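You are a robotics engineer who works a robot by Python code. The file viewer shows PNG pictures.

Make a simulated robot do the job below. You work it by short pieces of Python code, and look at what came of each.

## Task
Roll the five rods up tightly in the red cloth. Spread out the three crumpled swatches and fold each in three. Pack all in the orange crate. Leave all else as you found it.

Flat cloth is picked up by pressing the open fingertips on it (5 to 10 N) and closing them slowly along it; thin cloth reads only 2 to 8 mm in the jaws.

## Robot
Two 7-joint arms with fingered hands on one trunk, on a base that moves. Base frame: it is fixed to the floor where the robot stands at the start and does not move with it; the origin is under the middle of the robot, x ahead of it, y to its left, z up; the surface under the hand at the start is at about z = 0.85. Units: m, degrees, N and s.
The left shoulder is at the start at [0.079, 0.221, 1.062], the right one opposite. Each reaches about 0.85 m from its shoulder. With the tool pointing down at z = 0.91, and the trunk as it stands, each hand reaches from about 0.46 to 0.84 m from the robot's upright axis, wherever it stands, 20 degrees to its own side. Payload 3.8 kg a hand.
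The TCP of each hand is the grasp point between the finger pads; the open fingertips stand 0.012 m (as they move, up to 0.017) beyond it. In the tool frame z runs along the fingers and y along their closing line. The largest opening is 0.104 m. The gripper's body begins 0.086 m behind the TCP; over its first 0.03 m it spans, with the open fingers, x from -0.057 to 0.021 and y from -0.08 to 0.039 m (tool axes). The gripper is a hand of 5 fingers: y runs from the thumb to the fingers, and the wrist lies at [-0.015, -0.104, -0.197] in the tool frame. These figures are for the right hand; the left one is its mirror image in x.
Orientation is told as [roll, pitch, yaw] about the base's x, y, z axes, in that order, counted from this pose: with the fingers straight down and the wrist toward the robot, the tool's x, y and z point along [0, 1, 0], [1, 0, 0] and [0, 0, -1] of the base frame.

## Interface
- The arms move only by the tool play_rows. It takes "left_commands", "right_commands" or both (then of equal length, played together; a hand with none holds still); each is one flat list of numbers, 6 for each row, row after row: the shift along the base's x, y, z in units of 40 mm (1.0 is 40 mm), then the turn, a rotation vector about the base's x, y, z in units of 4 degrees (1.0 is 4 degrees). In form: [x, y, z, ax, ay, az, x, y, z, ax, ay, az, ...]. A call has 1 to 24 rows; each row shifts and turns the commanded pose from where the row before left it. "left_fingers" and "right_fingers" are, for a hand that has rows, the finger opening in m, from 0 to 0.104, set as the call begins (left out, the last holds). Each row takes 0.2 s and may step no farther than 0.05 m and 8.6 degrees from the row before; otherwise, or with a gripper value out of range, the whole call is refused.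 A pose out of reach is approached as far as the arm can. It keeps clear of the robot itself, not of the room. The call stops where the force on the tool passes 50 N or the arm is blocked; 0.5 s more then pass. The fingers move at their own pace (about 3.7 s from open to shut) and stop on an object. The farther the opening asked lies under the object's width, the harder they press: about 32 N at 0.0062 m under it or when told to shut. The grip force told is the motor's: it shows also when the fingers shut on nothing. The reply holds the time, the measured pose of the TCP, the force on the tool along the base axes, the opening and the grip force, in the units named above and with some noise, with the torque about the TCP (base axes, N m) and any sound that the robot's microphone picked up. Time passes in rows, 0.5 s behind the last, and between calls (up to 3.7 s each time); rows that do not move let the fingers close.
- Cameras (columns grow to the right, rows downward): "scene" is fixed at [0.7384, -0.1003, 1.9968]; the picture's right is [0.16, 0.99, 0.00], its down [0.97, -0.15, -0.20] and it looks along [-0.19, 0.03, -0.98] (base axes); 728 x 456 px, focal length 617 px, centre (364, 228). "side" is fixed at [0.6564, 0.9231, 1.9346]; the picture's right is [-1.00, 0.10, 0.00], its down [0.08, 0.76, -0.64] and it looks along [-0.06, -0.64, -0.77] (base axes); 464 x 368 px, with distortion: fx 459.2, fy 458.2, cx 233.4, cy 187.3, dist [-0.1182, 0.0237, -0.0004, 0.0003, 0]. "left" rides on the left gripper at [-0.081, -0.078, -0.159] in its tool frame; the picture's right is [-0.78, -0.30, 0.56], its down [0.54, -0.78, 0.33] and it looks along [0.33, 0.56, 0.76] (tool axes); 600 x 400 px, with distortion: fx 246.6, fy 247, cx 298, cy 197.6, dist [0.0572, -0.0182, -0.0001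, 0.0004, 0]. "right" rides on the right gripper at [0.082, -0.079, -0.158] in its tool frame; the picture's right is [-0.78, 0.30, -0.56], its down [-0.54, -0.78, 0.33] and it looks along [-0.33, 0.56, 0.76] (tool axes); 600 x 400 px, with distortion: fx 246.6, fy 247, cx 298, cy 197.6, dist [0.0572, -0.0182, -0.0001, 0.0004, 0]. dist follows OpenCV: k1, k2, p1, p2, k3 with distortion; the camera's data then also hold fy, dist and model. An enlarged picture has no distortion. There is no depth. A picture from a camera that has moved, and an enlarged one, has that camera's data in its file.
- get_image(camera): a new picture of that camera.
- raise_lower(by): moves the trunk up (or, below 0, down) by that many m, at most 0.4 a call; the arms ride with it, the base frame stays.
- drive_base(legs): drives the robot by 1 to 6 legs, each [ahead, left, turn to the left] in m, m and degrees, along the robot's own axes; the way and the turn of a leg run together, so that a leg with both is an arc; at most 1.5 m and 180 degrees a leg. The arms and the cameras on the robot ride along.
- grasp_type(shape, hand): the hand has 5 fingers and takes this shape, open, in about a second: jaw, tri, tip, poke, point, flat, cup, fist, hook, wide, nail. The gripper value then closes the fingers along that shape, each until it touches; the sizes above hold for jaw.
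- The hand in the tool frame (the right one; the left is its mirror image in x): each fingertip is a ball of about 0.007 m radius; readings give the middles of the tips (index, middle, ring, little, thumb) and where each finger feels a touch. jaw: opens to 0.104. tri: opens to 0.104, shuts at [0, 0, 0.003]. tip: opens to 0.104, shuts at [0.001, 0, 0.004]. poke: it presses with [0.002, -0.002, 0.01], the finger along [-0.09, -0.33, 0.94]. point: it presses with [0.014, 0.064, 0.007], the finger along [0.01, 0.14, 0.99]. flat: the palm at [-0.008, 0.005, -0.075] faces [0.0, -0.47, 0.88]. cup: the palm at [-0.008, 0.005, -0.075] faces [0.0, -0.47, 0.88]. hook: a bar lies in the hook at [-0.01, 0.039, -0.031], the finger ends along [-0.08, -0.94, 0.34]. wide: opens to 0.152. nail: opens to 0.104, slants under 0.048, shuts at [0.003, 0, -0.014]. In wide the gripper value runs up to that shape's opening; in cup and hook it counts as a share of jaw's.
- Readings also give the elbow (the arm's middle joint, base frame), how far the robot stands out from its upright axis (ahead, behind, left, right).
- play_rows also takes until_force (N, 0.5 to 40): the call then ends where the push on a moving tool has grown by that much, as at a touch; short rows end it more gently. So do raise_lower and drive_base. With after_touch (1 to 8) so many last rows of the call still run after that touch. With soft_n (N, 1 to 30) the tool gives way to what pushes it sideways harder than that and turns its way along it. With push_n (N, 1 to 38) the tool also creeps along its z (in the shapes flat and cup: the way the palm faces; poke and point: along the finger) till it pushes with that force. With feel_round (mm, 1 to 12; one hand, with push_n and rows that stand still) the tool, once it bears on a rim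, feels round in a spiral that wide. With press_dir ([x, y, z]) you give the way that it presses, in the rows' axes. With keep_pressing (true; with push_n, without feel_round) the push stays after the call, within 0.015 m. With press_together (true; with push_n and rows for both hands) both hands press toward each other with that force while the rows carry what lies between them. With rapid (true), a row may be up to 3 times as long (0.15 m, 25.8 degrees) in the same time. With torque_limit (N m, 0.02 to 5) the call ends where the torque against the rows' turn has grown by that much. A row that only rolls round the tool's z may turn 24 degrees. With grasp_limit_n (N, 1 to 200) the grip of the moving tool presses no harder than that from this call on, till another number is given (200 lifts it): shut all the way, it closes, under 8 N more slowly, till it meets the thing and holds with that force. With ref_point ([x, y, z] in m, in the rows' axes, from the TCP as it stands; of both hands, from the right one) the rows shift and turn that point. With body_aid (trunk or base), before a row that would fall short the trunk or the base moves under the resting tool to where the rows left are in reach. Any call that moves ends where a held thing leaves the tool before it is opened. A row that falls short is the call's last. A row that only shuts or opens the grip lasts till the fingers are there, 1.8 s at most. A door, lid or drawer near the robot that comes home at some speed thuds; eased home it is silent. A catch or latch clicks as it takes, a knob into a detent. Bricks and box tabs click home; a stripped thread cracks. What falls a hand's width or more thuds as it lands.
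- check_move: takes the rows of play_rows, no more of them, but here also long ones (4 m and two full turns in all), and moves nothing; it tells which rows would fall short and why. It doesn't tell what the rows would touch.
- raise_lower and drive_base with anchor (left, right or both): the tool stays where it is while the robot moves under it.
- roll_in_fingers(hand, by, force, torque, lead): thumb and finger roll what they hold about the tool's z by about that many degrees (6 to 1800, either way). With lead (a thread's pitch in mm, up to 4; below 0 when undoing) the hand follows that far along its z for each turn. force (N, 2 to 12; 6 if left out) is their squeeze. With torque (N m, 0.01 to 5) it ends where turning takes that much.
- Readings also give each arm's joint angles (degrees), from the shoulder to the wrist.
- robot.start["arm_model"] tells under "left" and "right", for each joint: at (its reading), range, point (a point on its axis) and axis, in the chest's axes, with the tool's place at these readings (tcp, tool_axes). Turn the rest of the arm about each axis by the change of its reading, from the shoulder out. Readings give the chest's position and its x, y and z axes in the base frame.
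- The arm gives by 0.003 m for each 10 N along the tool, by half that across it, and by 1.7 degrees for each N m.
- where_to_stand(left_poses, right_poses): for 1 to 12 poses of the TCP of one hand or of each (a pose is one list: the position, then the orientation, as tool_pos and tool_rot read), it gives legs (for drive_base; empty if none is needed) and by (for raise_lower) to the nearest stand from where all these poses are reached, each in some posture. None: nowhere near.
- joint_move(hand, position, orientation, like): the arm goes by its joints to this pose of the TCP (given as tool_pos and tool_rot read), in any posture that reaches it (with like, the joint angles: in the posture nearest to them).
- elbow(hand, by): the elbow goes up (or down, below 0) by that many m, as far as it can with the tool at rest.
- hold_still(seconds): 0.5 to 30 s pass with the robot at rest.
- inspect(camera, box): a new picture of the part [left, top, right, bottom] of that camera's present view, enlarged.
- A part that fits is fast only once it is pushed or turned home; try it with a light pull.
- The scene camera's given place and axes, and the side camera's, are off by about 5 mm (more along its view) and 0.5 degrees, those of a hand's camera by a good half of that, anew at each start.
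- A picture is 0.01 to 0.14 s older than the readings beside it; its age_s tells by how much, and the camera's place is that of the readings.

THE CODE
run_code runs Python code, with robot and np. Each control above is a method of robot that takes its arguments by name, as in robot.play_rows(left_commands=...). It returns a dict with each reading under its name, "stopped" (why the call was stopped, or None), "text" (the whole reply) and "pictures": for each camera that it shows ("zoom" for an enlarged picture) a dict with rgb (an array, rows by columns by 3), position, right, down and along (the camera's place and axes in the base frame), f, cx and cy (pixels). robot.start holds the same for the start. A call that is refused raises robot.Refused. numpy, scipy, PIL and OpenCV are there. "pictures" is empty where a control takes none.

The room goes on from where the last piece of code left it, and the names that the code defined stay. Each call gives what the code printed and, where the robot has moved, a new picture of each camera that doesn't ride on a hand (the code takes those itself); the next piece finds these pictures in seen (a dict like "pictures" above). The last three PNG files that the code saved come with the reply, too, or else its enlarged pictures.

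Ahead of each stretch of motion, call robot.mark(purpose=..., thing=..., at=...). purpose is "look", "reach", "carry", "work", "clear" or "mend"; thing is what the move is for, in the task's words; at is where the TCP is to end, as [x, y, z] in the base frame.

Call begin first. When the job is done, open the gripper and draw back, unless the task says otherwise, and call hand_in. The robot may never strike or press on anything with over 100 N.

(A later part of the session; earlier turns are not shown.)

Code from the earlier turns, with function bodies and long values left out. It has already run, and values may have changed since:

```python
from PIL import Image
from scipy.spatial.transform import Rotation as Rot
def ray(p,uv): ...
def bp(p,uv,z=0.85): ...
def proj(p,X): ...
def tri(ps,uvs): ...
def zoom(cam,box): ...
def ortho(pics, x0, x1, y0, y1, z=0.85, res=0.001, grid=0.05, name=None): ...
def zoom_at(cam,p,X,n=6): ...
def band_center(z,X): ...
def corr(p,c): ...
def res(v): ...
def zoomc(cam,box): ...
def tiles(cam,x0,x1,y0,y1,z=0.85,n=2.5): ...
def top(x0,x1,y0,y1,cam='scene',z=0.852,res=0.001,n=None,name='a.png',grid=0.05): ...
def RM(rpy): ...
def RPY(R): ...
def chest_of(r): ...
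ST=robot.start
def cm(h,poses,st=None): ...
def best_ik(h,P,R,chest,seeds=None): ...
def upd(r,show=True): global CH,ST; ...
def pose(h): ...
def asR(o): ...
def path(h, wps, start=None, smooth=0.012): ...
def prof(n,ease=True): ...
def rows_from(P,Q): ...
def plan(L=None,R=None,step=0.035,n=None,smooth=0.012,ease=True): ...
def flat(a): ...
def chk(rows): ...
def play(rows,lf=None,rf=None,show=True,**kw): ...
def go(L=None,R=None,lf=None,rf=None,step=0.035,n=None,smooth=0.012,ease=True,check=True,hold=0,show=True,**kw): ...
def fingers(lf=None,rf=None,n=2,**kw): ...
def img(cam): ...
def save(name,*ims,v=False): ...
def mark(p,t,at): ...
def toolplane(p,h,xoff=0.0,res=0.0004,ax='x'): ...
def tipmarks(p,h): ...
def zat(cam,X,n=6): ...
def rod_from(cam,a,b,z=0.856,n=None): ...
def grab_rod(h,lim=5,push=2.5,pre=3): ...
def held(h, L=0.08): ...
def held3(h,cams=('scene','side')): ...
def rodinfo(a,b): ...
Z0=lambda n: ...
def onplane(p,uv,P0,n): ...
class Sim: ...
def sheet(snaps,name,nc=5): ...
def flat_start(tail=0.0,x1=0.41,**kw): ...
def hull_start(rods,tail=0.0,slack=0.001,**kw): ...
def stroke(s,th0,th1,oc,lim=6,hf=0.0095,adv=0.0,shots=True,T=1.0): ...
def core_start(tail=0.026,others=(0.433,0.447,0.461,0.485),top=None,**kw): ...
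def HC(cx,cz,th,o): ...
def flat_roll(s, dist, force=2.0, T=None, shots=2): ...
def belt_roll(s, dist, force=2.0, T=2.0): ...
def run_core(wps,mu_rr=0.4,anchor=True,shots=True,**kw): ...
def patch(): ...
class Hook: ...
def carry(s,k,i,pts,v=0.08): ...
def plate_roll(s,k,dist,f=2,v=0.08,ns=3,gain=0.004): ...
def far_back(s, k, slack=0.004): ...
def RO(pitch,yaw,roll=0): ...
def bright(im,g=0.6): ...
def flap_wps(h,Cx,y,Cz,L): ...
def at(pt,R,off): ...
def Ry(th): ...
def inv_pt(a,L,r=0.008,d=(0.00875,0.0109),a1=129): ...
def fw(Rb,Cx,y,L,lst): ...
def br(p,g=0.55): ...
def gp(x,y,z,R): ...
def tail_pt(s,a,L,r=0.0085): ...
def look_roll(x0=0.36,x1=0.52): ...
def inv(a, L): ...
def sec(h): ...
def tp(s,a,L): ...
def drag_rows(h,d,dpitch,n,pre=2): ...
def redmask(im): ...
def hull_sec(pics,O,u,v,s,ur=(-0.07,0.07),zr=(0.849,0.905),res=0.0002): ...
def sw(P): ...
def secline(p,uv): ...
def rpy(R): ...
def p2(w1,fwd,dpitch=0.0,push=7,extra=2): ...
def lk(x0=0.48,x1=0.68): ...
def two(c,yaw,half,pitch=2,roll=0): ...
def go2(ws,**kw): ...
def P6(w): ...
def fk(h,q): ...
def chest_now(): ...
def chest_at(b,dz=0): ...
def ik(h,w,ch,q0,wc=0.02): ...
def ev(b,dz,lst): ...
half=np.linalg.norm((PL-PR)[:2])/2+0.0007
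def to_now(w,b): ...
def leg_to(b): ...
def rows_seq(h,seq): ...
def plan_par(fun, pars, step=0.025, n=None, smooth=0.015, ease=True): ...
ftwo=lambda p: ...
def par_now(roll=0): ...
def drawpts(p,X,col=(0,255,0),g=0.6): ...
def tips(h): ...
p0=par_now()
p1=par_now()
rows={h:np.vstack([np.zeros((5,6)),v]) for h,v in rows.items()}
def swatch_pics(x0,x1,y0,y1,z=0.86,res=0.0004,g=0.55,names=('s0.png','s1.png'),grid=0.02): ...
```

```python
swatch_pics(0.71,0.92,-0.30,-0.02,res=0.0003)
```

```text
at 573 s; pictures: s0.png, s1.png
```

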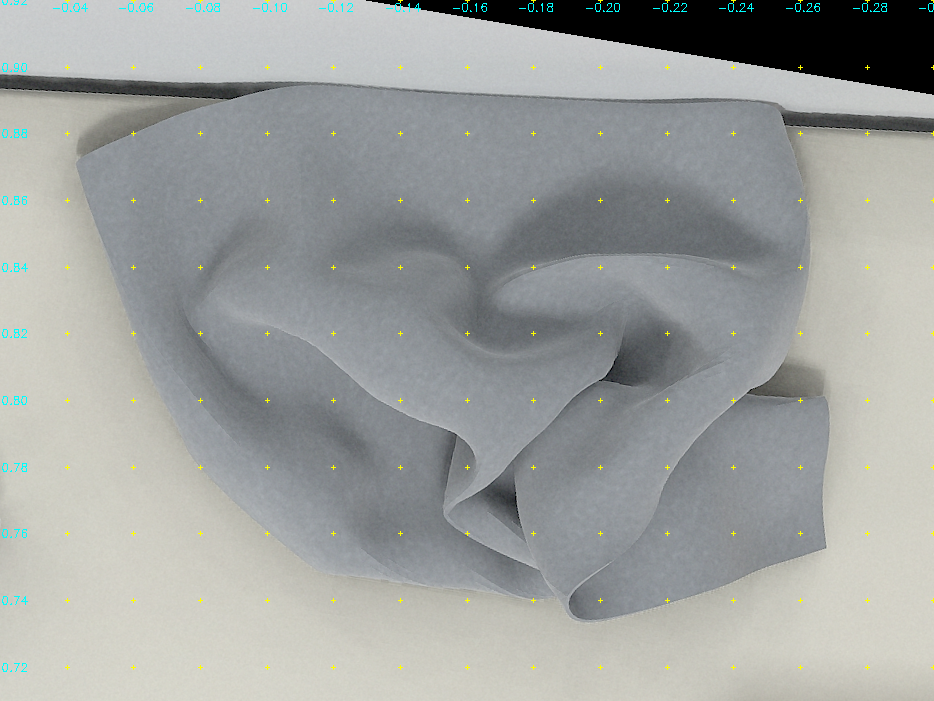

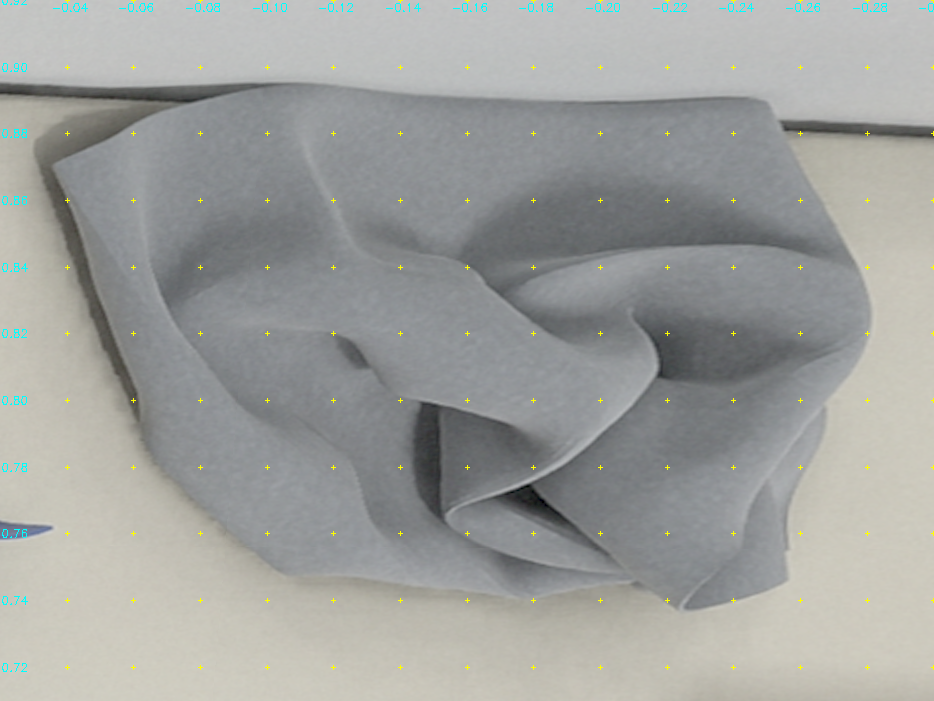

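```python
print(robot.start['chest position'],robot.start['chest axes'],robot.start['trunk travel left (down, up)'])
print(ST['chest position'],ST['trunk travel left (down, up)'])
def chest_at(b,zc):
    # zc: chest height
    z0=robot.start['chest position'][2]; x0=robot.start['chest position'][0]; t0=np.degrees(np.arcsin(-robot.start['chest axes'][0][2]))
    x=np.interp(zc,[z0,1.239,1.39],[x0,-0.018,-0.035]); t=np.interp(zc,[z0,1.239,1.39],[t0,3.3,0])
    Rz=Rot.from_euler('z',b[2],degrees=True).as_matrix()
    return np.array([b[0],b[1],0])+Rz@np.array([x,0,zc]),Rz@Rot.from_euler('y',t,degrees=True).as_matrix()
def ev(b,zc,lst):
    ch=chest_at(b,zc)
    for k,h in enumerate(('left','right')):
        q=np.array([50,30,-50,85,35,-75,35.])
        for w in lst:
            if w[k] is None: continue
            q,ep,er,el=ik(h,w[k],ch,q); print('  ',h[0],np.round(w[k][0],2),'err %.0f mm %.1f'%(ep,er),np.round(q).astype(int),'elb',np.round(el,2))
gL=(np.array([0.7314,0.379,0.86]),RO(1.5,-30)); gR=(np.array([0.761,0.227,0.86]),RO(1.5,55))
print('pick'); ev((0.09,0.13,12),1.12,[(gL,gR)])
work=[two([0.66,0.02,1.16],-5,0.125,-30),two([0.55,0.02,1.02],-5,0.125,-15),two([0.41,0.02,0.86],-5,0.125,0),two([0.66,0.02,0.86],-5,0.125,0),
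      two([0.52,-0.4,0.99],-2,0.125,-5),two([0.57,-0.405,0.865],-2,0.125),two([0.47,-0.405,0.865],-2,0.125)]
for b,z in [((0.06,0,-15),1.24),((0.06,0,-15),1.30),((0.06,-0.03,-20),1.27)]:
    print(b,z); ev(b,z,work)
```

```text
[0.0412, -0.0002, 1.071] [[0.9698, 0.0, -0.2439], [0.0, 1.0, 0.0], [0.2439, 0.0, 0.9698]] [-0.149, 0.307]
[0.0046, 0.0063, 1.2387] [-0.31, 0.147]
pick
   l [0.73 0.38 0.86] err 0 mm 0.0 [ 71  22 -44  65  59 -71 -16] elb [0.34 0.5  0.99]
   r [0.76 0.23 0.86] err 0 mm 0.0 [ 74  15 -47  62  56 -69 -12] elb [ 0.47 -0.07  1.  ]
(0.06, 0, -15) 1.24
   l [0.67 0.14 1.16] err 0 mm 0.0 [ 44  63 -27 123  28 -72  52] elb [0.31 0.42 1.15]
   l [0.56 0.14 1.02] err 0 mm 0.0 [ 27  78 -33 138  28 -71  71] elb [0.26 0.47 1.18]
   l [0.42 0.14 0.86] err 2 mm 0.2 [  7  77 -47 142   9 -69  85] elb [0.24 0.47 1.15]
   l [0.67 0.14 0.86] err 0 mm 0.0 [ 38  52 -47  94  33 -60  48] elb [0.32 0.38 1.09]
   l [ 0.52 -0.28  0.99] err 0 mm 0.0 [ 72  -8 -76  72  23 -95  83] elb [0.38 0.07 1.14]
   l [ 0.57 -0.28  0.86] err 0 mm 0.0 [ 69 -17 -82  39  29 -71  78] elb [0.35 0.03 1.13]
   l [ 0.47 -0.28  0.86] err 0 mm 0.0 [ 66 -10 -89  65  28 -85  93] elb [0.36 0.06 1.11]
   r [ 0.65 -0.1   1.16] err 0 mm 0.0 [ 68  13 -56  98  11 -78  51] elb [ 0.27 -0.33  1.13]
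   r [ 0.54 -0.1   1.02] err 0 mm 0.0 [ 57  25 -64 115  15 -86  61] elb [ 0.22 -0.37  1.08]
   r [ 0.4  -0.1   0.86] err 0 mm 0.0 [ 41  35 -76 124  10 -84  71] elb [ 0.14 -0.4   1.04]
   r [ 0.65 -0.1   0.86] err 0 mm 0.0 [ 61   6 -70  62  27 -61  49] elb [ 0.27 -0.29  1.09]
   r [ 0.52 -0.52  0.99] err 0 mm 0.0 [ 53  67 -48  87  74 -51   1] elb [ 0.07 -0.5   1.17]
   r [ 0.57 -0.53  0.86] err 0 mm 0.0 [ 56  46 -53  56  72 -48 -12] elb [ 0.15 -0.45  1.12]
   r [ 0.47 -0.53  0.86] err 0 mm 0.0 [ 43  68 -54  84  75 -42  -1] elb [ 0.05 -0.5   1.15]
(0.06, 0, -15) 1.3
   l [0.67 0.14 1.16] err 0 mm 0.0 [ 34  63 -28 122  20 -66  57] elb [0.29 0.43 1.19]
   l [0.56 0.14 1.02] err 0 mm 0.0 [ 16  72 -34 133  16 -67  72] elb [0.25 0.46 1.2 ]
   l [0.42 0.14 0.86] err 0 mm 0.0 [ -1  68 -46 132   1 -65  83] elb [0.21 0.46 1.17]
   l [0.67 0.14 0.86] err 0 mm 0.0 [ 33  45 -46  84  27 -53  46] elb [0.31 0.36 1.12]
   l [ 0.52 -0.28  0.99] err 0 mm 0.0 [ 62 -10 -74  66  12 -89  81] elb [0.35 0.07 1.16]
   l [ 0.57 -0.28  0.86] err 6 mm 2.1 [ 64 -21 -90  27  32 -58  80] elb [0.32 0.02 1.18]
   l [ 0.47 -0.28  0.86] err 0 mm 0.0 [ 59 -14 -91  53  24 -77  92] elb [0.33 0.05 1.15]
   r [ 0.65 -0.1   1.16] err 0 mm 0.0 [ 60  14 -57  97   5 -72  53] elb [ 0.25 -0.33  1.16]
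   r [ 0.54 -0.1   1.02] err 0 mm 0.0 [ 46  24 -63 111   7 -79  59] elb [ 0.19 -0.36  1.11]
   r [ 0.4  -0.1   0.86] err 0 mm 0.0 [ 29  33 -72 115   2 -76  67] elb [ 0.1  -0.38  1.07]
   r [ 0.65 -0.1   0.86] err 0 mm 0.0 [ 55   0 -68  49  22 -52  46] elb [ 0.26 -0.25  1.13]
   r [ 0.52 -0.52  0.99] err 0 mm 0.0 [ 44  62 -44  82  71 -46  -2] elb [ 0.07 -0.49  1.2 ]
   r [ 0.57 -0.53  0.86] err 0 mm 0.0 [ 53  36 -48  41  71 -44 -23] elb [ 0.18 -0.42  1.16]
   r [ 0.47 -0.53  0.86] err 0 mm 0.0 [ 35  59 -47  74  72 -39  -8] elb [ 0.06 -0.48  1.17]
(0.06, -0.03, -20) 1.27
   l [0.67 0.14 1.16] err 0 mm 0.0 [ 13  47   8 127  22 -74  33] elb [0.29 0.35 1.08]
   l [0.56 0.14 1.02] err 0 mm 0.0 [-15  39  14 140  17 -75  35] elb [0.18 0.37 1.05]
   l [0.42 0.14 0.86] err 0 mm 0.0 [-42  26   7 140   3 -62  35] elb [0.04 0.35 1.06]
   l [0.67 0.14 0.86] err 0 mm 0.0 [ 10  29  -1  94  18 -66  19] elb [0.26 0.28 1.02]
   l [ 0.52 -0.28  0.99] err 0 mm 0.0 [ 44  -8 -50  83 -12 -99  63] elb [0.32 0.04 1.07]
   l [ 0.57 -0.28  0.86] err 0 mm 0.0 [ 51  -7 -58  55   4 -77  71] elb [0.34 0.04 1.09]
   l [ 0.47 -0.28  0.86] err 0 mm 0.0 [ 47  -2 -70  75   6 -90  83] elb [0.34 0.07 1.07]
   r [ 0.65 -0.1   1.16] err 0 mm 0.0 [ 68   5 -62  90   8 -74  55] elb [ 0.26 -0.34  1.16]
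   r [ 0.54 -0.1   1.02] err 0 mm 0.0 [ 57  15 -71 107  12 -82  62] elb [ 0.21 -0.37  1.11]
   r [ 0.4  -0.1   0.86] err 0 mm 0.0 [ 40  25 -81 115   7 -81  70] elb [ 0.13 -0.4   1.05]
   r [ 0.65 -0.1   0.86] err 0 mm 0.0 [ 61  -9 -76  44  28 -53  48] elb [ 0.26 -0.26  1.13]
   r [ 0.52 -0.52  0.99] err 0 mm 0.0 [ 57  58 -55  85  68 -50   5] elb [ 0.07 -0.52  1.18]
   r [ 0.57 -0.53  0.86] err 0 mm 0.0 [ 59  35 -59  49  70 -45 -12] elb [ 0.16 -0.46  1.14]
   r [ 0.47 -0.53  0.86] err 0 mm 0.0 [ 46  57 -58  80  67 -42   1] elb [ 0.05 -0.51  1.15]
at 573 s; pictures: none, as the robot has not moved
```

```python
mark('reach','green swatch',gR[0])
r=upd(robot.drive_base(legs=[leg_to((0.09,0.13,12))]))
hL=(gL[0]+[-0.03,-0.005,0.185],RO(-5,-30)); hR=(gR[0]+[-0.03,-0.025,0.185],RO(-5,52))
rows=plan(L=[hL],R=[hR],step=0.03); t=chk(rows); print(t)
```

```text
t=576.0 stopped=None base [0.0853, 0.1265, 11.6]
  l [0.5499, 0.2083, 0.9751] [-0.1, 0.1, 39.5] F [0.5, 0.2, -0.1] open 0.0507 grip 0.0 elb [0.32 0.45 1.13]
  r [0.708, 0.0187, 0.9753] [0.0, 0.0, 39.4] F [0.3, -0.5, -0.3] open 0.0504 grip 0.1 elb [ 0.37 -0.23  1.1 ]
every row is in reach
at 576 s; pictures: scene, side
```

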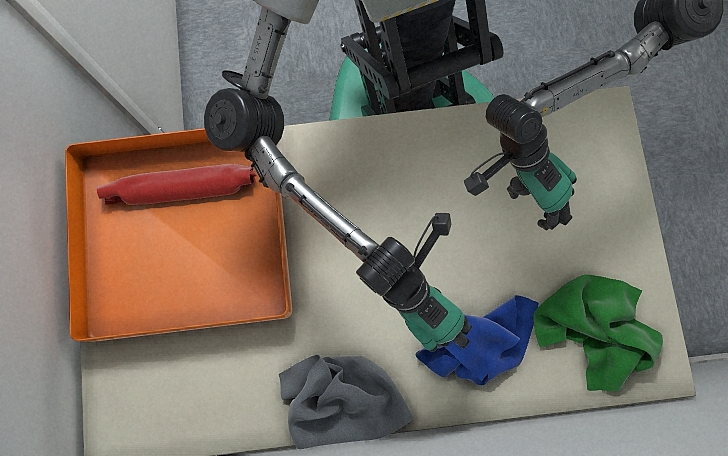

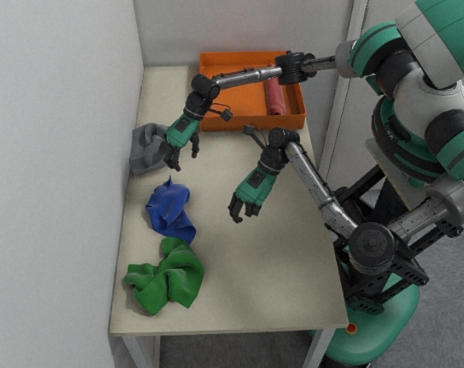

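```python
mark('reach','green swatch',gR[0])
r=play(rows,lf=0.024,rf=0.023,show=False)
r=upd(robot.raise_lower(by=-0.12))
rows=plan(L=[(gL[0]+[0,0,0.03],gL[1]),(gL[0]+[0,0,0.004],gL[1])],R=[(gR[0]+[0,0,0.03],gR[1]),(gR[0]+[0,0,0.004],gR[1])],step=0.015); t=chk(rows); print(t)
def plan_pts(w,op,h):
    P,R=w; s=1 if h=='right' else -1; o=op/2+0.007
    return P+np.array([[0.0085*s,o,0.0],[-0.009*s,o,0.0],[0,-o,0.0]])@R.T
X=np.vstack([plan_pts(gL,0.024,'left'),plan_pts(gR,0.023,'right')]); X[:,2]=0.853
save('b.png',drawpts(zat('left',gL[0],2),X,(255,0,255)),drawpts(zat('right',gR[0],2),X,(255,0,255)))
print(ST['chest position'])
```

```text
t=581.2 stopped=None base [0.0854, 0.1267, 11.6]
  l [0.7011, 0.3751, 0.9269] [-0.1, -4.8, -29.9] F [0.4, -0.1, -0.4] open 0.024 grip 0.0 elb [0.31 0.53 0.99]
  r [0.7306, 0.2037, 0.9273] [-0.2, -5.0, 51.8] F [-0.2, -0.3, -0.2] open 0.0234 grip 0.1 elb [ 0.45 -0.09  0.96]
every row is in reach
[0.1088, 0.1328, 1.1145]
at 581 s; pictures: scene, side, b.png
```

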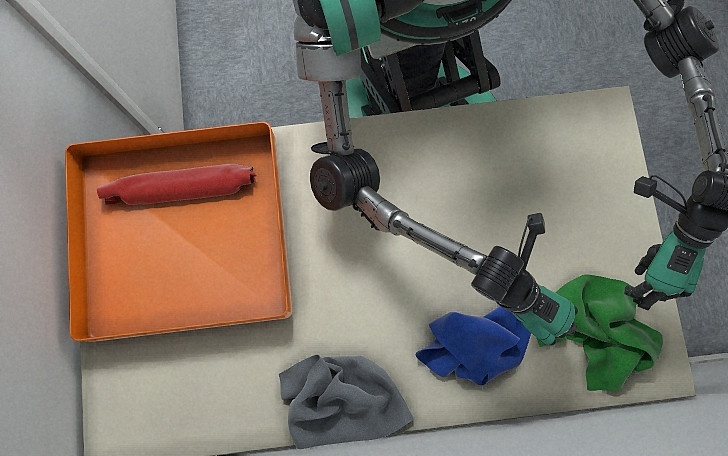

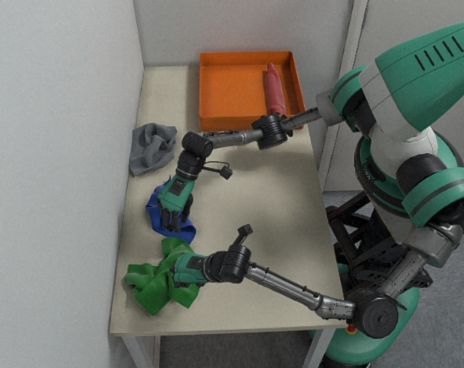

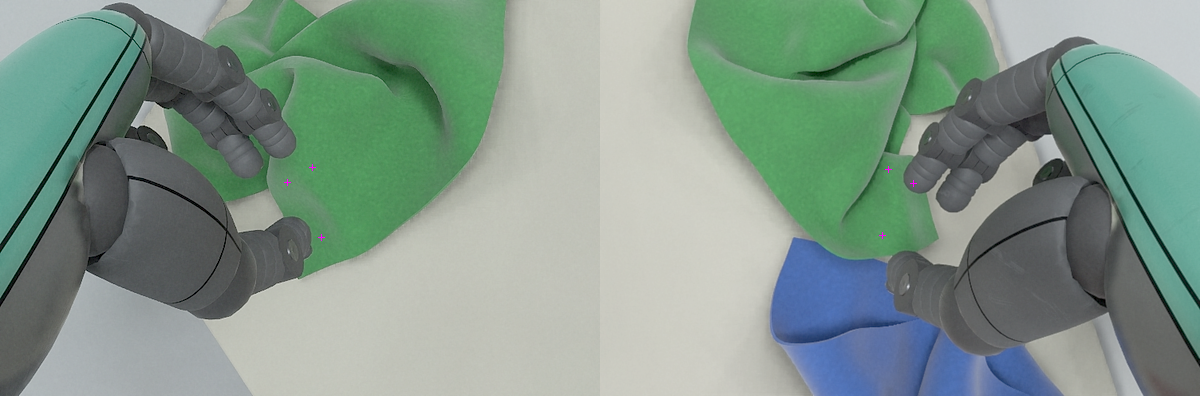

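```python
mark('reach','green swatch',gR[0])
r=play(rows,show=False)
def pinch(hands=('left','right'),shift=None,pn=7,n0=4,n1=7,lim=22):
    r=play({h:np.zeros((n0,6)) for h in hands},push_n=pn)
    rows={}
    for h in hands:
        a=np.zeros((n1,6))
        if shift and h in shift: a[1:5,:3]=np.array(shift[h])/4/0.04
        rows[h]=a
    return play(rows,lf=0 if 'left' in hands else None,rf=0 if 'right' in hands else None,push_n=pn-0.5,grasp_limit_n=lim)
def hcams(n=2.2,name='b.png'):
    save(name,br(zat('left',pose('left')[0],n)['rgb']),br(zat('right',pose('right')[0],n)['rgb']))
mark('work','green swatch',gR[0])
r=pinch()
hcams()
```

```text
t=585.4 stopped=None base [0.0853, 0.1268, 11.6]
  l [0.7322, 0.3786, 0.8606] [0.2, 1.0, -30.0] F [-0.1, 0.9, 7.1] open 0.0253 grip 0.2 elb [0.34 0.5  0.99]
  r [0.7614, 0.2268, 0.8609] [0.2, 0.9, 55.3] F [0.3, -0.1, 6.3] open 0.0244 grip 0.0 elb [ 0.46 -0.05  0.98]
  > left_mean force: [0.14, 0.23, 4.85]
  > right_mean force: [0.07, 0.04, 4.43]
  > left joints allow a turn about the tool's z of: [30.0, -110.0]
  > right joints allow a turn about the tool's z of: [100.0, -30.0]
t=588.8 stopped=None base [0.0854, 0.1268, 11.6]
  l [0.7321, 0.3778, 0.8606] [0.3, 1.3, -30.1] F [0.8, -0.6, 6.2] open 0.0 grip 22.1 elb [0.34 0.49 0.99]
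  r [0.7609, 0.2265, 0.8604] [0.1, 1.1, 55.3] F [0.3, -0.6, 7.8] open 0.0 grip 22.2 elb [ 0.46 -0.05  0.98]
  > left_mean force: [0.4, -1.02, 6.48]
  > right_mean force: [0.06, -0.66, 6.3]
  > left joints allow a turn about the tool's z of: [30.0, -110.0]
  > right joints allow a turn about the tool's z of: [100.0, -30.0]
at 589 s; pictures: scene, side, b.png
```

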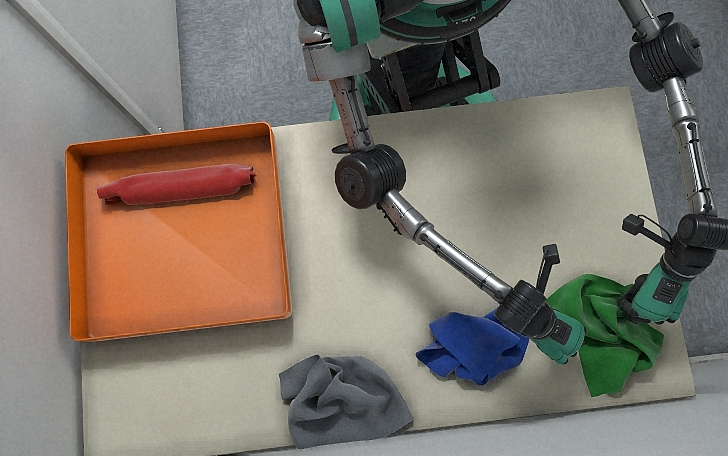

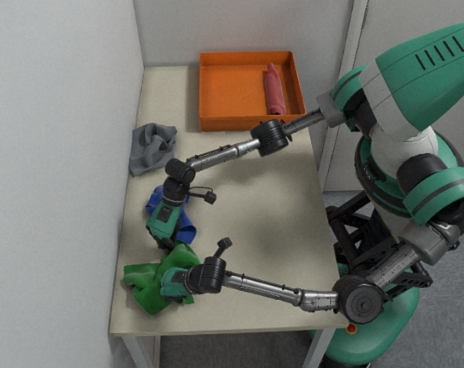

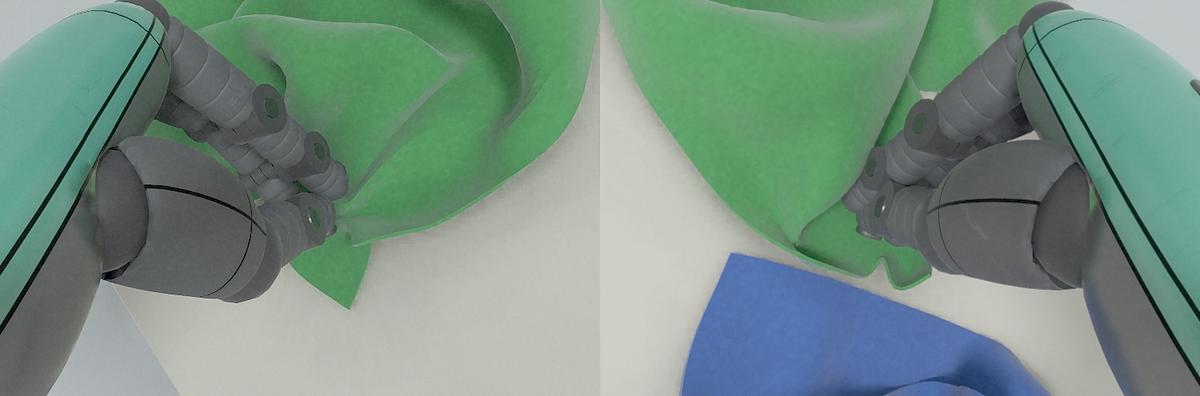

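```python
PL,RL=pose('left'); PR,RR=pose('right')
wl=(PL+[-0.012,0.008,0.06],RO(-3,-24)); wr=(PR+[-0.022,-0.012,0.06],RO(-3,44))
mark('work','green swatch',wr[0])
r=go(L=[(PL+[0,0,0.02],None),wl],R=[(PR+[0,0,0.02],None),wr],n=7)
hcams(1.5)
```

```text
t=590.7 stopped=None base [0.0853, 0.1267, 11.6]
  l [0.72, 0.387, 0.9159] [-0.2, -2.7, -24.0] F [0.2, 0.3, -0.3] open 0.0 grip 22.0 elb [0.32 0.52 1.  ]
  r [0.7401, 0.214, 0.9156] [0.1, -2.9, 43.7] F [0.0, -0.1, -0.4] open 0.0 grip 2.7 elb [ 0.45 -0.08  0.96]
  > left joints allow a turn about the tool's z of: [50.0, -120.0]
  > right joints allow a turn about the tool's z of: [110.0, -60.0]
at 591 s; pictures: scene, side, b.png
```

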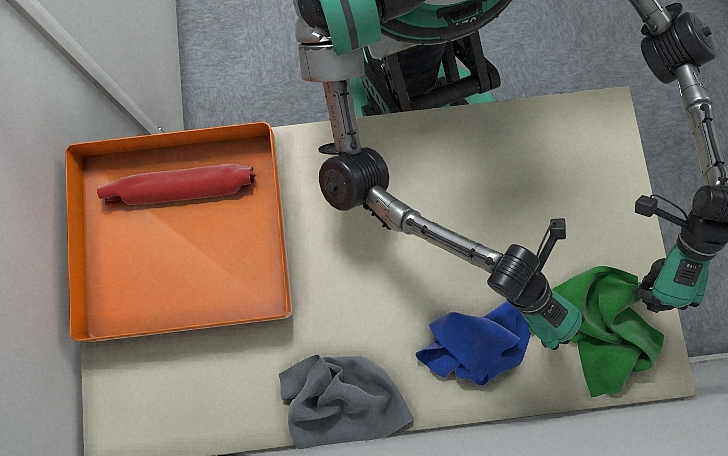

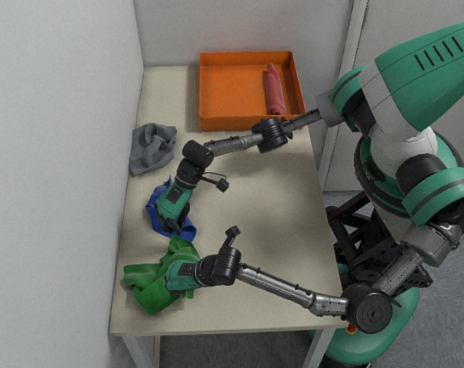

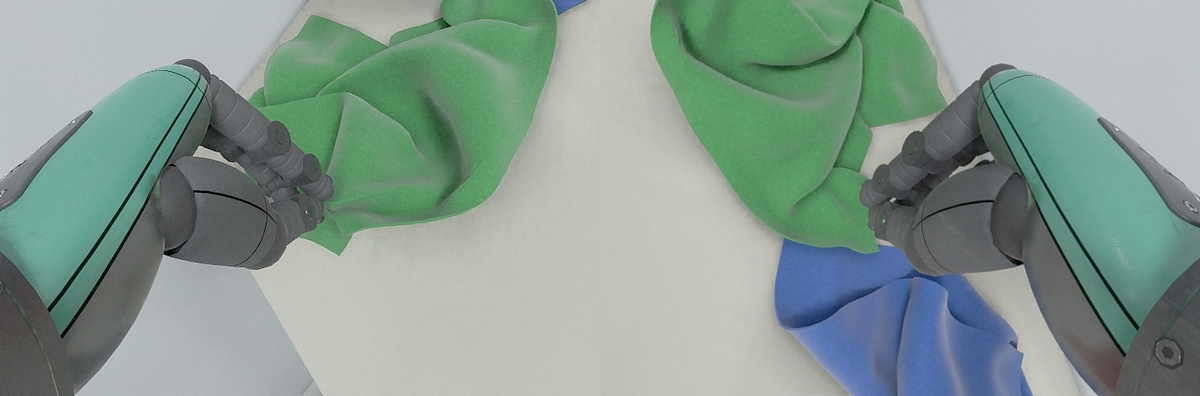

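```python
PL,RL=pose('left'); PR,RR=pose('right')
save('c.png',br(zat('side',PR,6)['rgb']),br(zat('scene',[0.74,0.28,0.9],4)['rgb']))
hcams(3)
print(ST['right_fingertips'],ST['left_fingertips'])
```

```text
[[0.0091, 0.0036, 0.0041], [-0.0094, 0.0018, 0.0021], [-0.0244, -0.0056, -0.0623], [-0.0365, -0.0068, -0.0679], [0.001, -0.0041, 0.0032]] [[-0.0102, 0.0029, 0.004], [0.0086, 0.0012, 0.0041], [0.0248, -0.0042, -0.0655], [0.0368, -0.0042, -0.0712], [-0.0007, -0.0054, 0.0019]]
at 591 s; pictures: c.png, b.png
```

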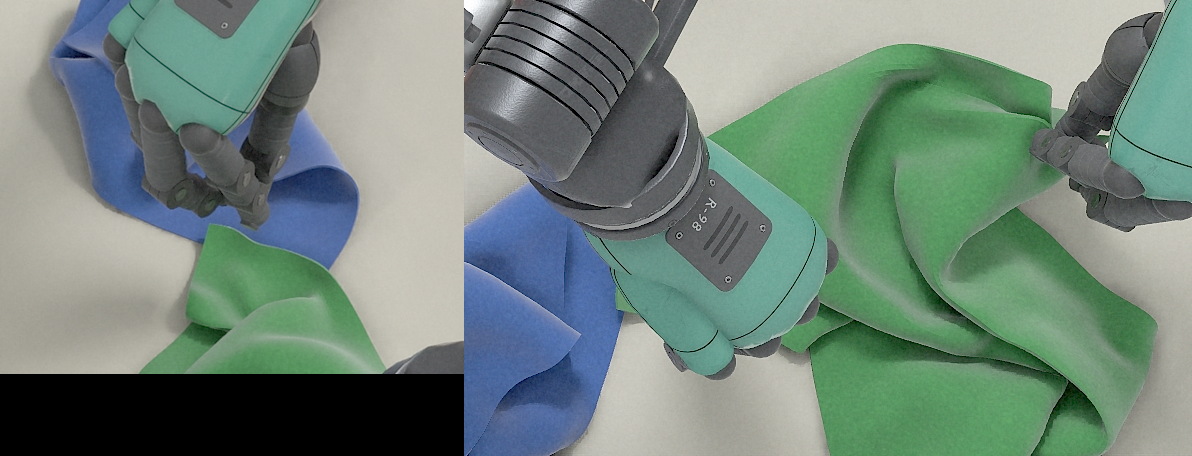

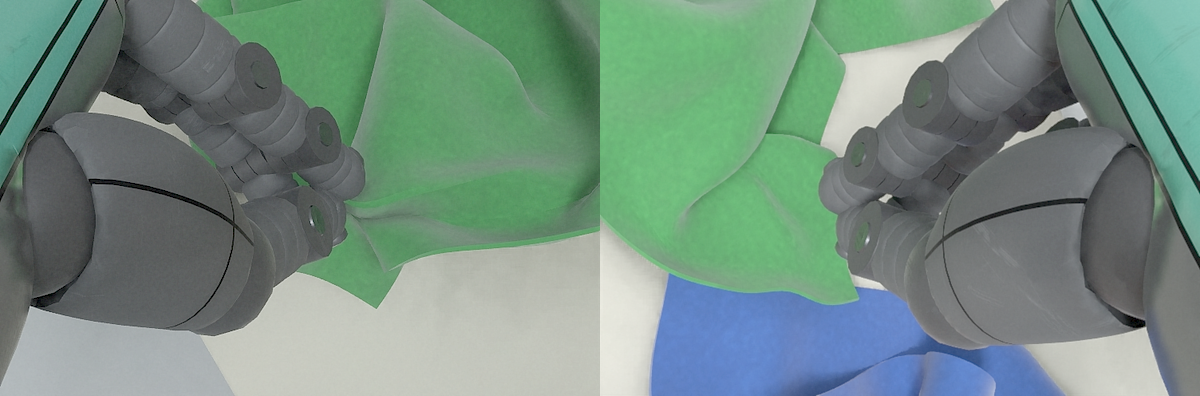

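```python
ps=zat('side',PR,6); prr=zat('right',PR,3)
print(tri([ps,prr],[(208,225),(258,300)]))
print(bp(ps,(208,225),0.856),bp(prr,(258,300),0.856))
top(0.68,0.84,0.14,0.30,cam='side',z=0.856,res=0.0003,name='t0.png',grid=0.01)
ortho([img('right')],0.68,0.84,0.14,0.30,z=0.856,res=0.0003,grid=0.01,name='t1.png')
save('b.png',*[br(np.array(Image.open(n)),0.7) for n in ('t0.png','t1.png')])
```

```text
(array([0.7589, 0.1889, 0.8512]), [np.float64(0.0005539492364381171), np.float64(0.0005539492364382962)])
[0.7588 0.1917 0.856 ] [0.7553 0.1898 0.856 ]
at 591 s; pictures: t0.png, t1.png, b.png
```

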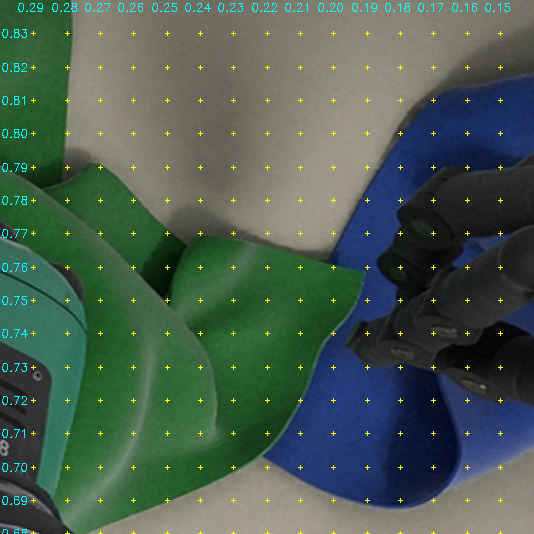

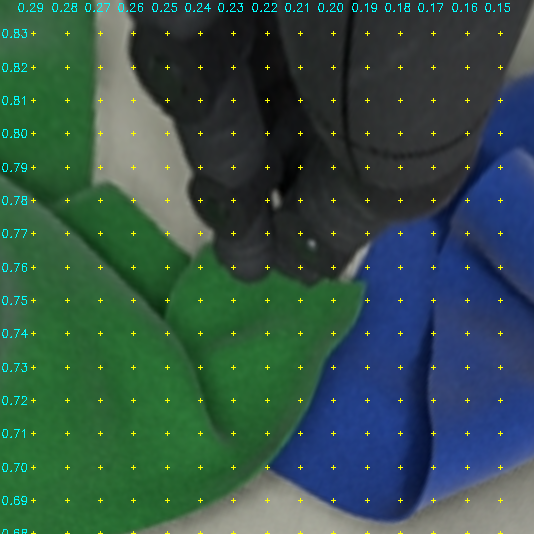

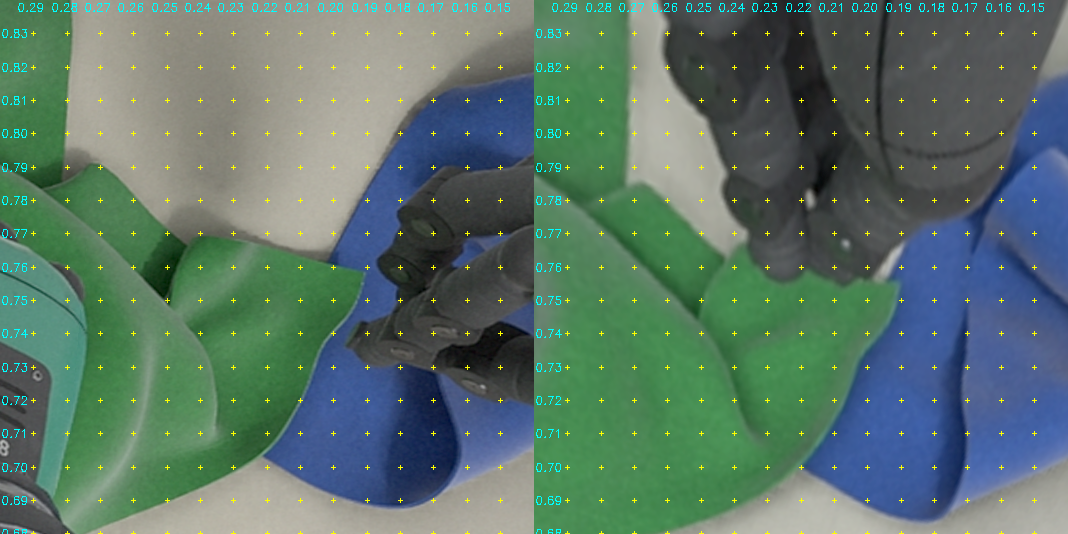

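```python
gR=(np.array([0.7345,0.2255,0.86]),RO(0.5,12))
rows=plan(R=[(gR[0]+[0,0,0.035],gR[1])],n=8); print(chk(rows))
mark('mend','green swatch',gR[0])
r=play(rows,rf=0.025,show=False)
r=go(R=[(gR[0]+[0,0,0.004],gR[1])],n=4)
hcams(3)
```

```text
every row is in reach
t=594.5 stopped=None base [0.0853, 0.1267, 11.6]
  l [0.7203, 0.387, 0.9156] [-0.2, -2.7, -24.0] F [0.2, 0.2, -0.2] open 0.0 grip 21.8 elb [0.32 0.52 1.  ]
  r [0.7337, 0.2257, 0.8639] [-0.1, 0.6, 12.0] F [0.3, -0.4, -0.2] open 0.0249 grip 0.0 elb [ 0.44 -0.05  0.96]
  > right joints allow a turn about the tool's z of: [70.0, -90.0]
at 595 s; pictures: scene, side, b.png
```

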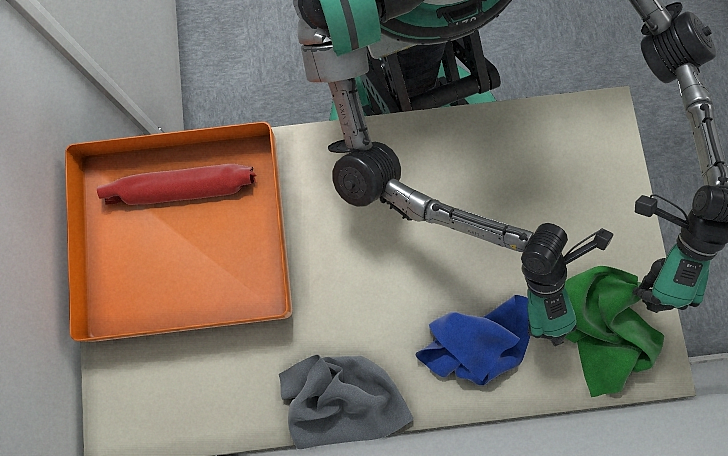

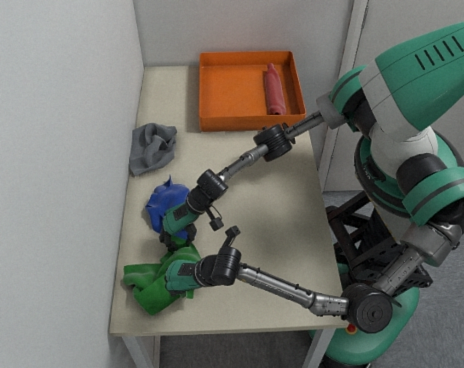

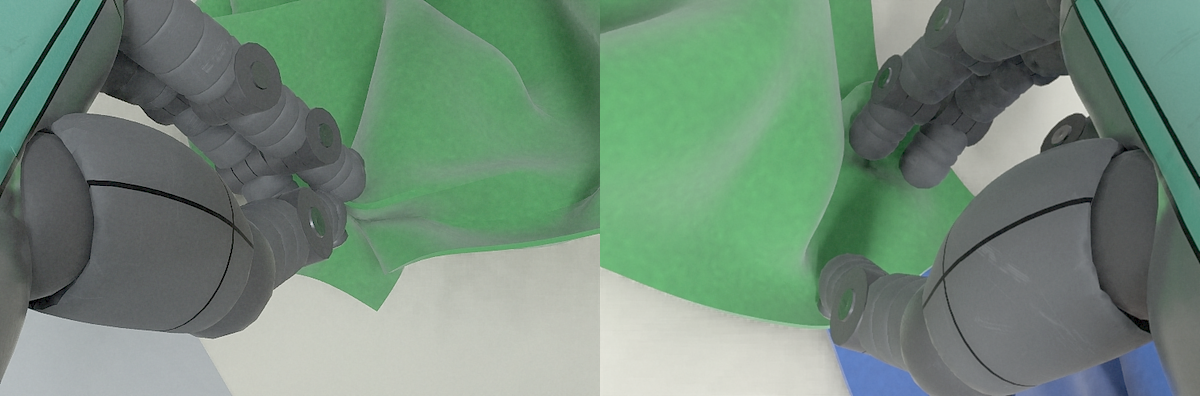

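```python
d=gR[1][:,1].copy(); d[2]=0
r=pinch(('right',),shift={'right':-0.009*d},pn=8)
a=br(zat('right',pose('right')[0],3)['rgb'])
PR,RR=pose('right')
r=go(R=[(PR+[0,0,0.02],None),(PR+[-0.003,0.0,0.055],RO(-3,15))],n=6)
PR,RR=pose('right')
save('b.png',a,br(zat('right',PR,3)['rgb']))
save('c.png',br(zat('side',PR,6)['rgb']),br(zat('scene',[0.74,0.28,0.9],4)['rgb']))
print(ST['right_fingertips'])
```

```text
t=595.8 stopped=None base [0.0853, 0.1267, 11.6]
  l [0.7192, 0.3867, 0.916] [-0.2, -2.8, -24.0] F [0.1, 0.1, 0.2] open 0.0 grip 22.1 elb [0.32 0.52 1.  ]
  r [0.734, 0.2256, 0.8611] [0.0, 0.5, 12.1] F [-0.7, -0.6, 8.6] open 0.0256 grip 0.0 elb [ 0.44 -0.05  0.95]
  > left_mean force: [0.01, 0.14, 0.06]
  > right_mean force: [-0.27, -0.57, 5.61]
  > right joints allow a turn about the tool's z of: [70.0, -90.0]
t=599.0 stopped=None base [0.0854, 0.1268, 11.6]
  l [0.7195, 0.3869, 0.9161] [-0.2, -2.8, -24.0] F [0.1, 0.1, -0.1] open 0.0 grip 22.2 elb [0.32 0.52 1.  ]
  r [0.7261, 0.2248, 0.8607] [0.2, 0.2, 12.1] F [1.9, 0.8, 7.7] open 0.0 grip 21.6 elb [ 0.44 -0.06  0.95]
  > left_mean force: [0.05, 0.14, 0.0]
  > right_mean force: [1.78, 0.52, 7.55]
  > right joints allow a turn about the tool's z of: [80.0, -90.0]
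t=600.7 stopped=None base [0.0853, 0.1267, 11.6]
  l [0.7203, 0.3869, 0.9157] [-0.2, -2.7, -24.0] F [0.2, 0.5, 0.1] open 0.0 grip 22.3 elb [0.32 0.52 1.  ]
  r [0.722, 0.2232, 0.9109] [0.0, -2.5, 15.0] F [-0.1, -0.6, -0.2] open 0.0 grip 2.9 elb [ 0.45 -0.06  0.96]
  > right joints allow a turn about the tool's z of: [90.0, -100.0]
[[0.0091, 0.0056, 0.0042], [-0.0106, 0.0008, 0.0027], [-0.0257, -0.0048, -0.0663], [-0.0373, -0.0055, -0.0704], [0.0014, -0.0015, 0.0012]]
at 601 s; pictures: scene, side, b.png, c.png
```

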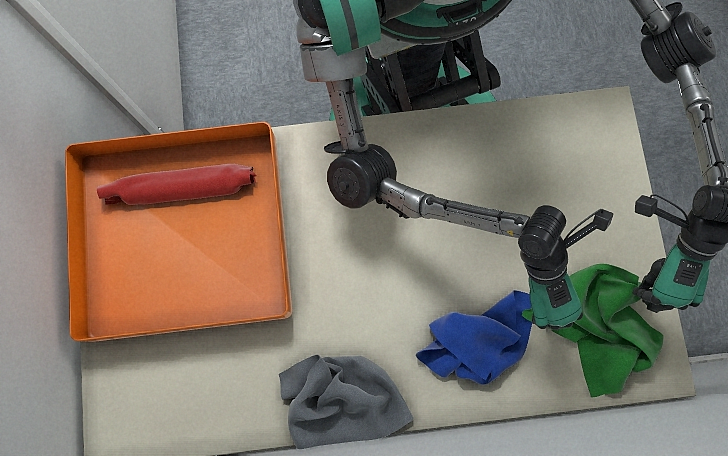

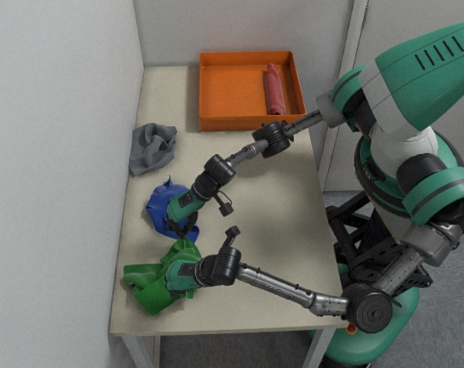

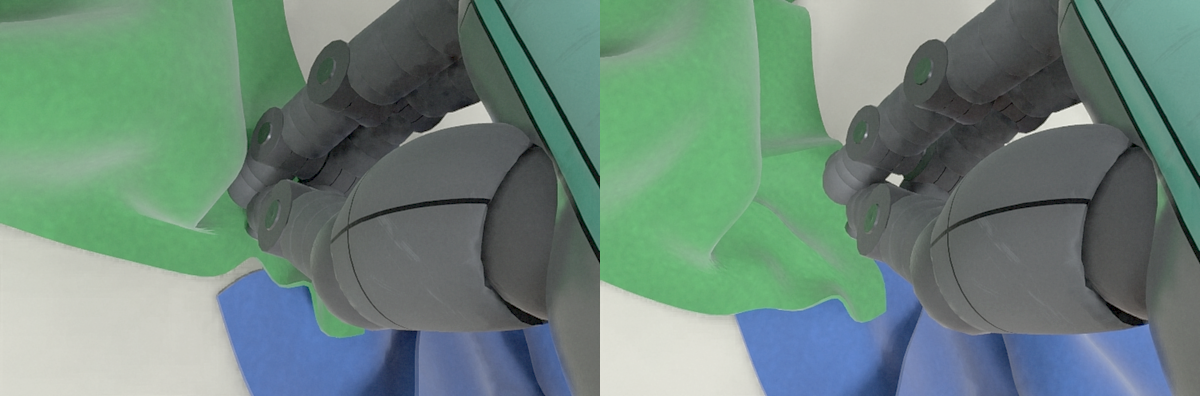

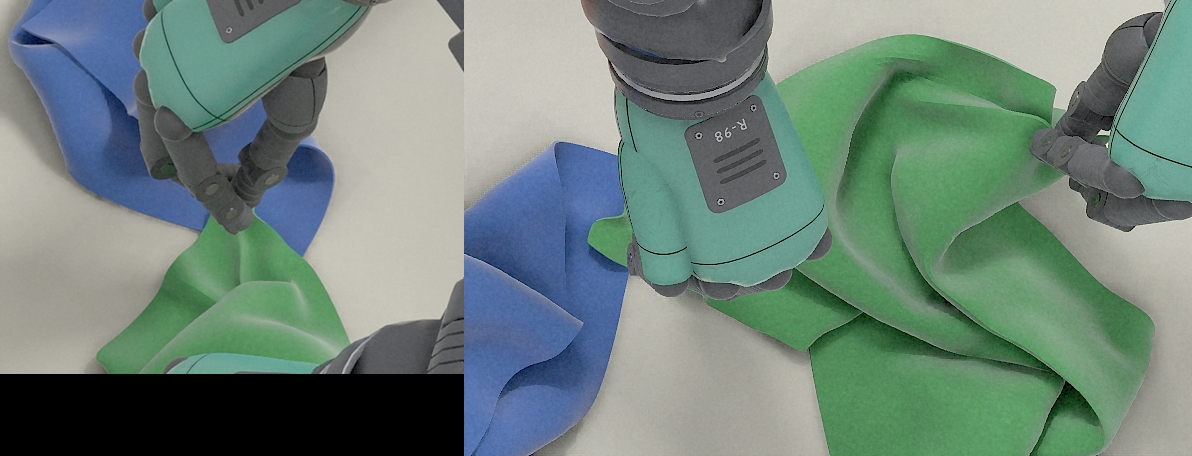

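```python
wl=(np.array([0.66,0.345,1.03]),RO(-22,-15)); wr=(np.array([0.62,0.08,0.93]),RO(-20,25))
mark('work','green swatch',wl[0]+[0,0,0.15])
r=go(L=[(np.array([0.715,0.375,0.98]),RO(-12,-20)),wl],R=[wr],rf=0.04,step=0.02,show=False)
r=upd(robot.raise_lower(by=0.15))
save('b.png',br(img('left')['rgb']),br(img('right')['rgb']))
save('c.png',br(zat('side',[0.66,0.3,1.0],2.5)['rgb']),br(zat('scene',[0.68,0.28,1.0],2.5)['rgb']))
```

```text
t=603.7 stopped=stopped in row 9 (right hand): the arm was blocked (forearm on something outside); the commanded pose is now the measured one base [0.0862, 0.1271, 12.0]
  l [0.6867, 0.3652, 1.0047] [-0.1, -17.3, -17.1] F [0.2, 0.6, 0.6] open 0.0 grip 21.7 elb [0.29 0.55 0.98]
  r [0.6478, 0.138, 0.9376] [0.1, -15.5, 22.6] F [-0.7, -0.7, 0.2] open 0.0391 grip 0.1 elb [ 0.39 -0.19  0.92]
  > left joints allow a turn about the tool's z of: [110.0, -80.0]
  > right joints allow a turn about the tool's z of: [50.0, -220.0]
  > the right forearm leant on something, up to 54 N
  > hardest press of base, trunk or arm so far: 52 N
  > stops so far: 1
  > stopped in row 9 (right hand): the arm was blocked (forearm on something outside); the commanded pose is now the measured one
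t=606.1 stopped=None base [0.0859, 0.1274, 12.0]
  l [0.6877, 0.3636, 1.1527] [0.3, -17.1, -17.2] F [-0.2, 0.6, 0.4] open 0.0 grip 11.0 elb [0.27 0.51 1.14]
  r [0.6489, 0.1362, 1.0856] [0.2, -15.5, 22.7] F [-0.8, -1.0, 0.1] open 0.0391 grip 0.1 elb [ 0.35 -0.16  1.06]
  > the right forearm leant on something, up to 19 N
  > hardest press of base, trunk or arm so far: 52 N
  > stops so far: 1
at 606 s; hardest press of base, trunk or arm so far: 52 N; pictures: scene, side, b.png, c.png
```

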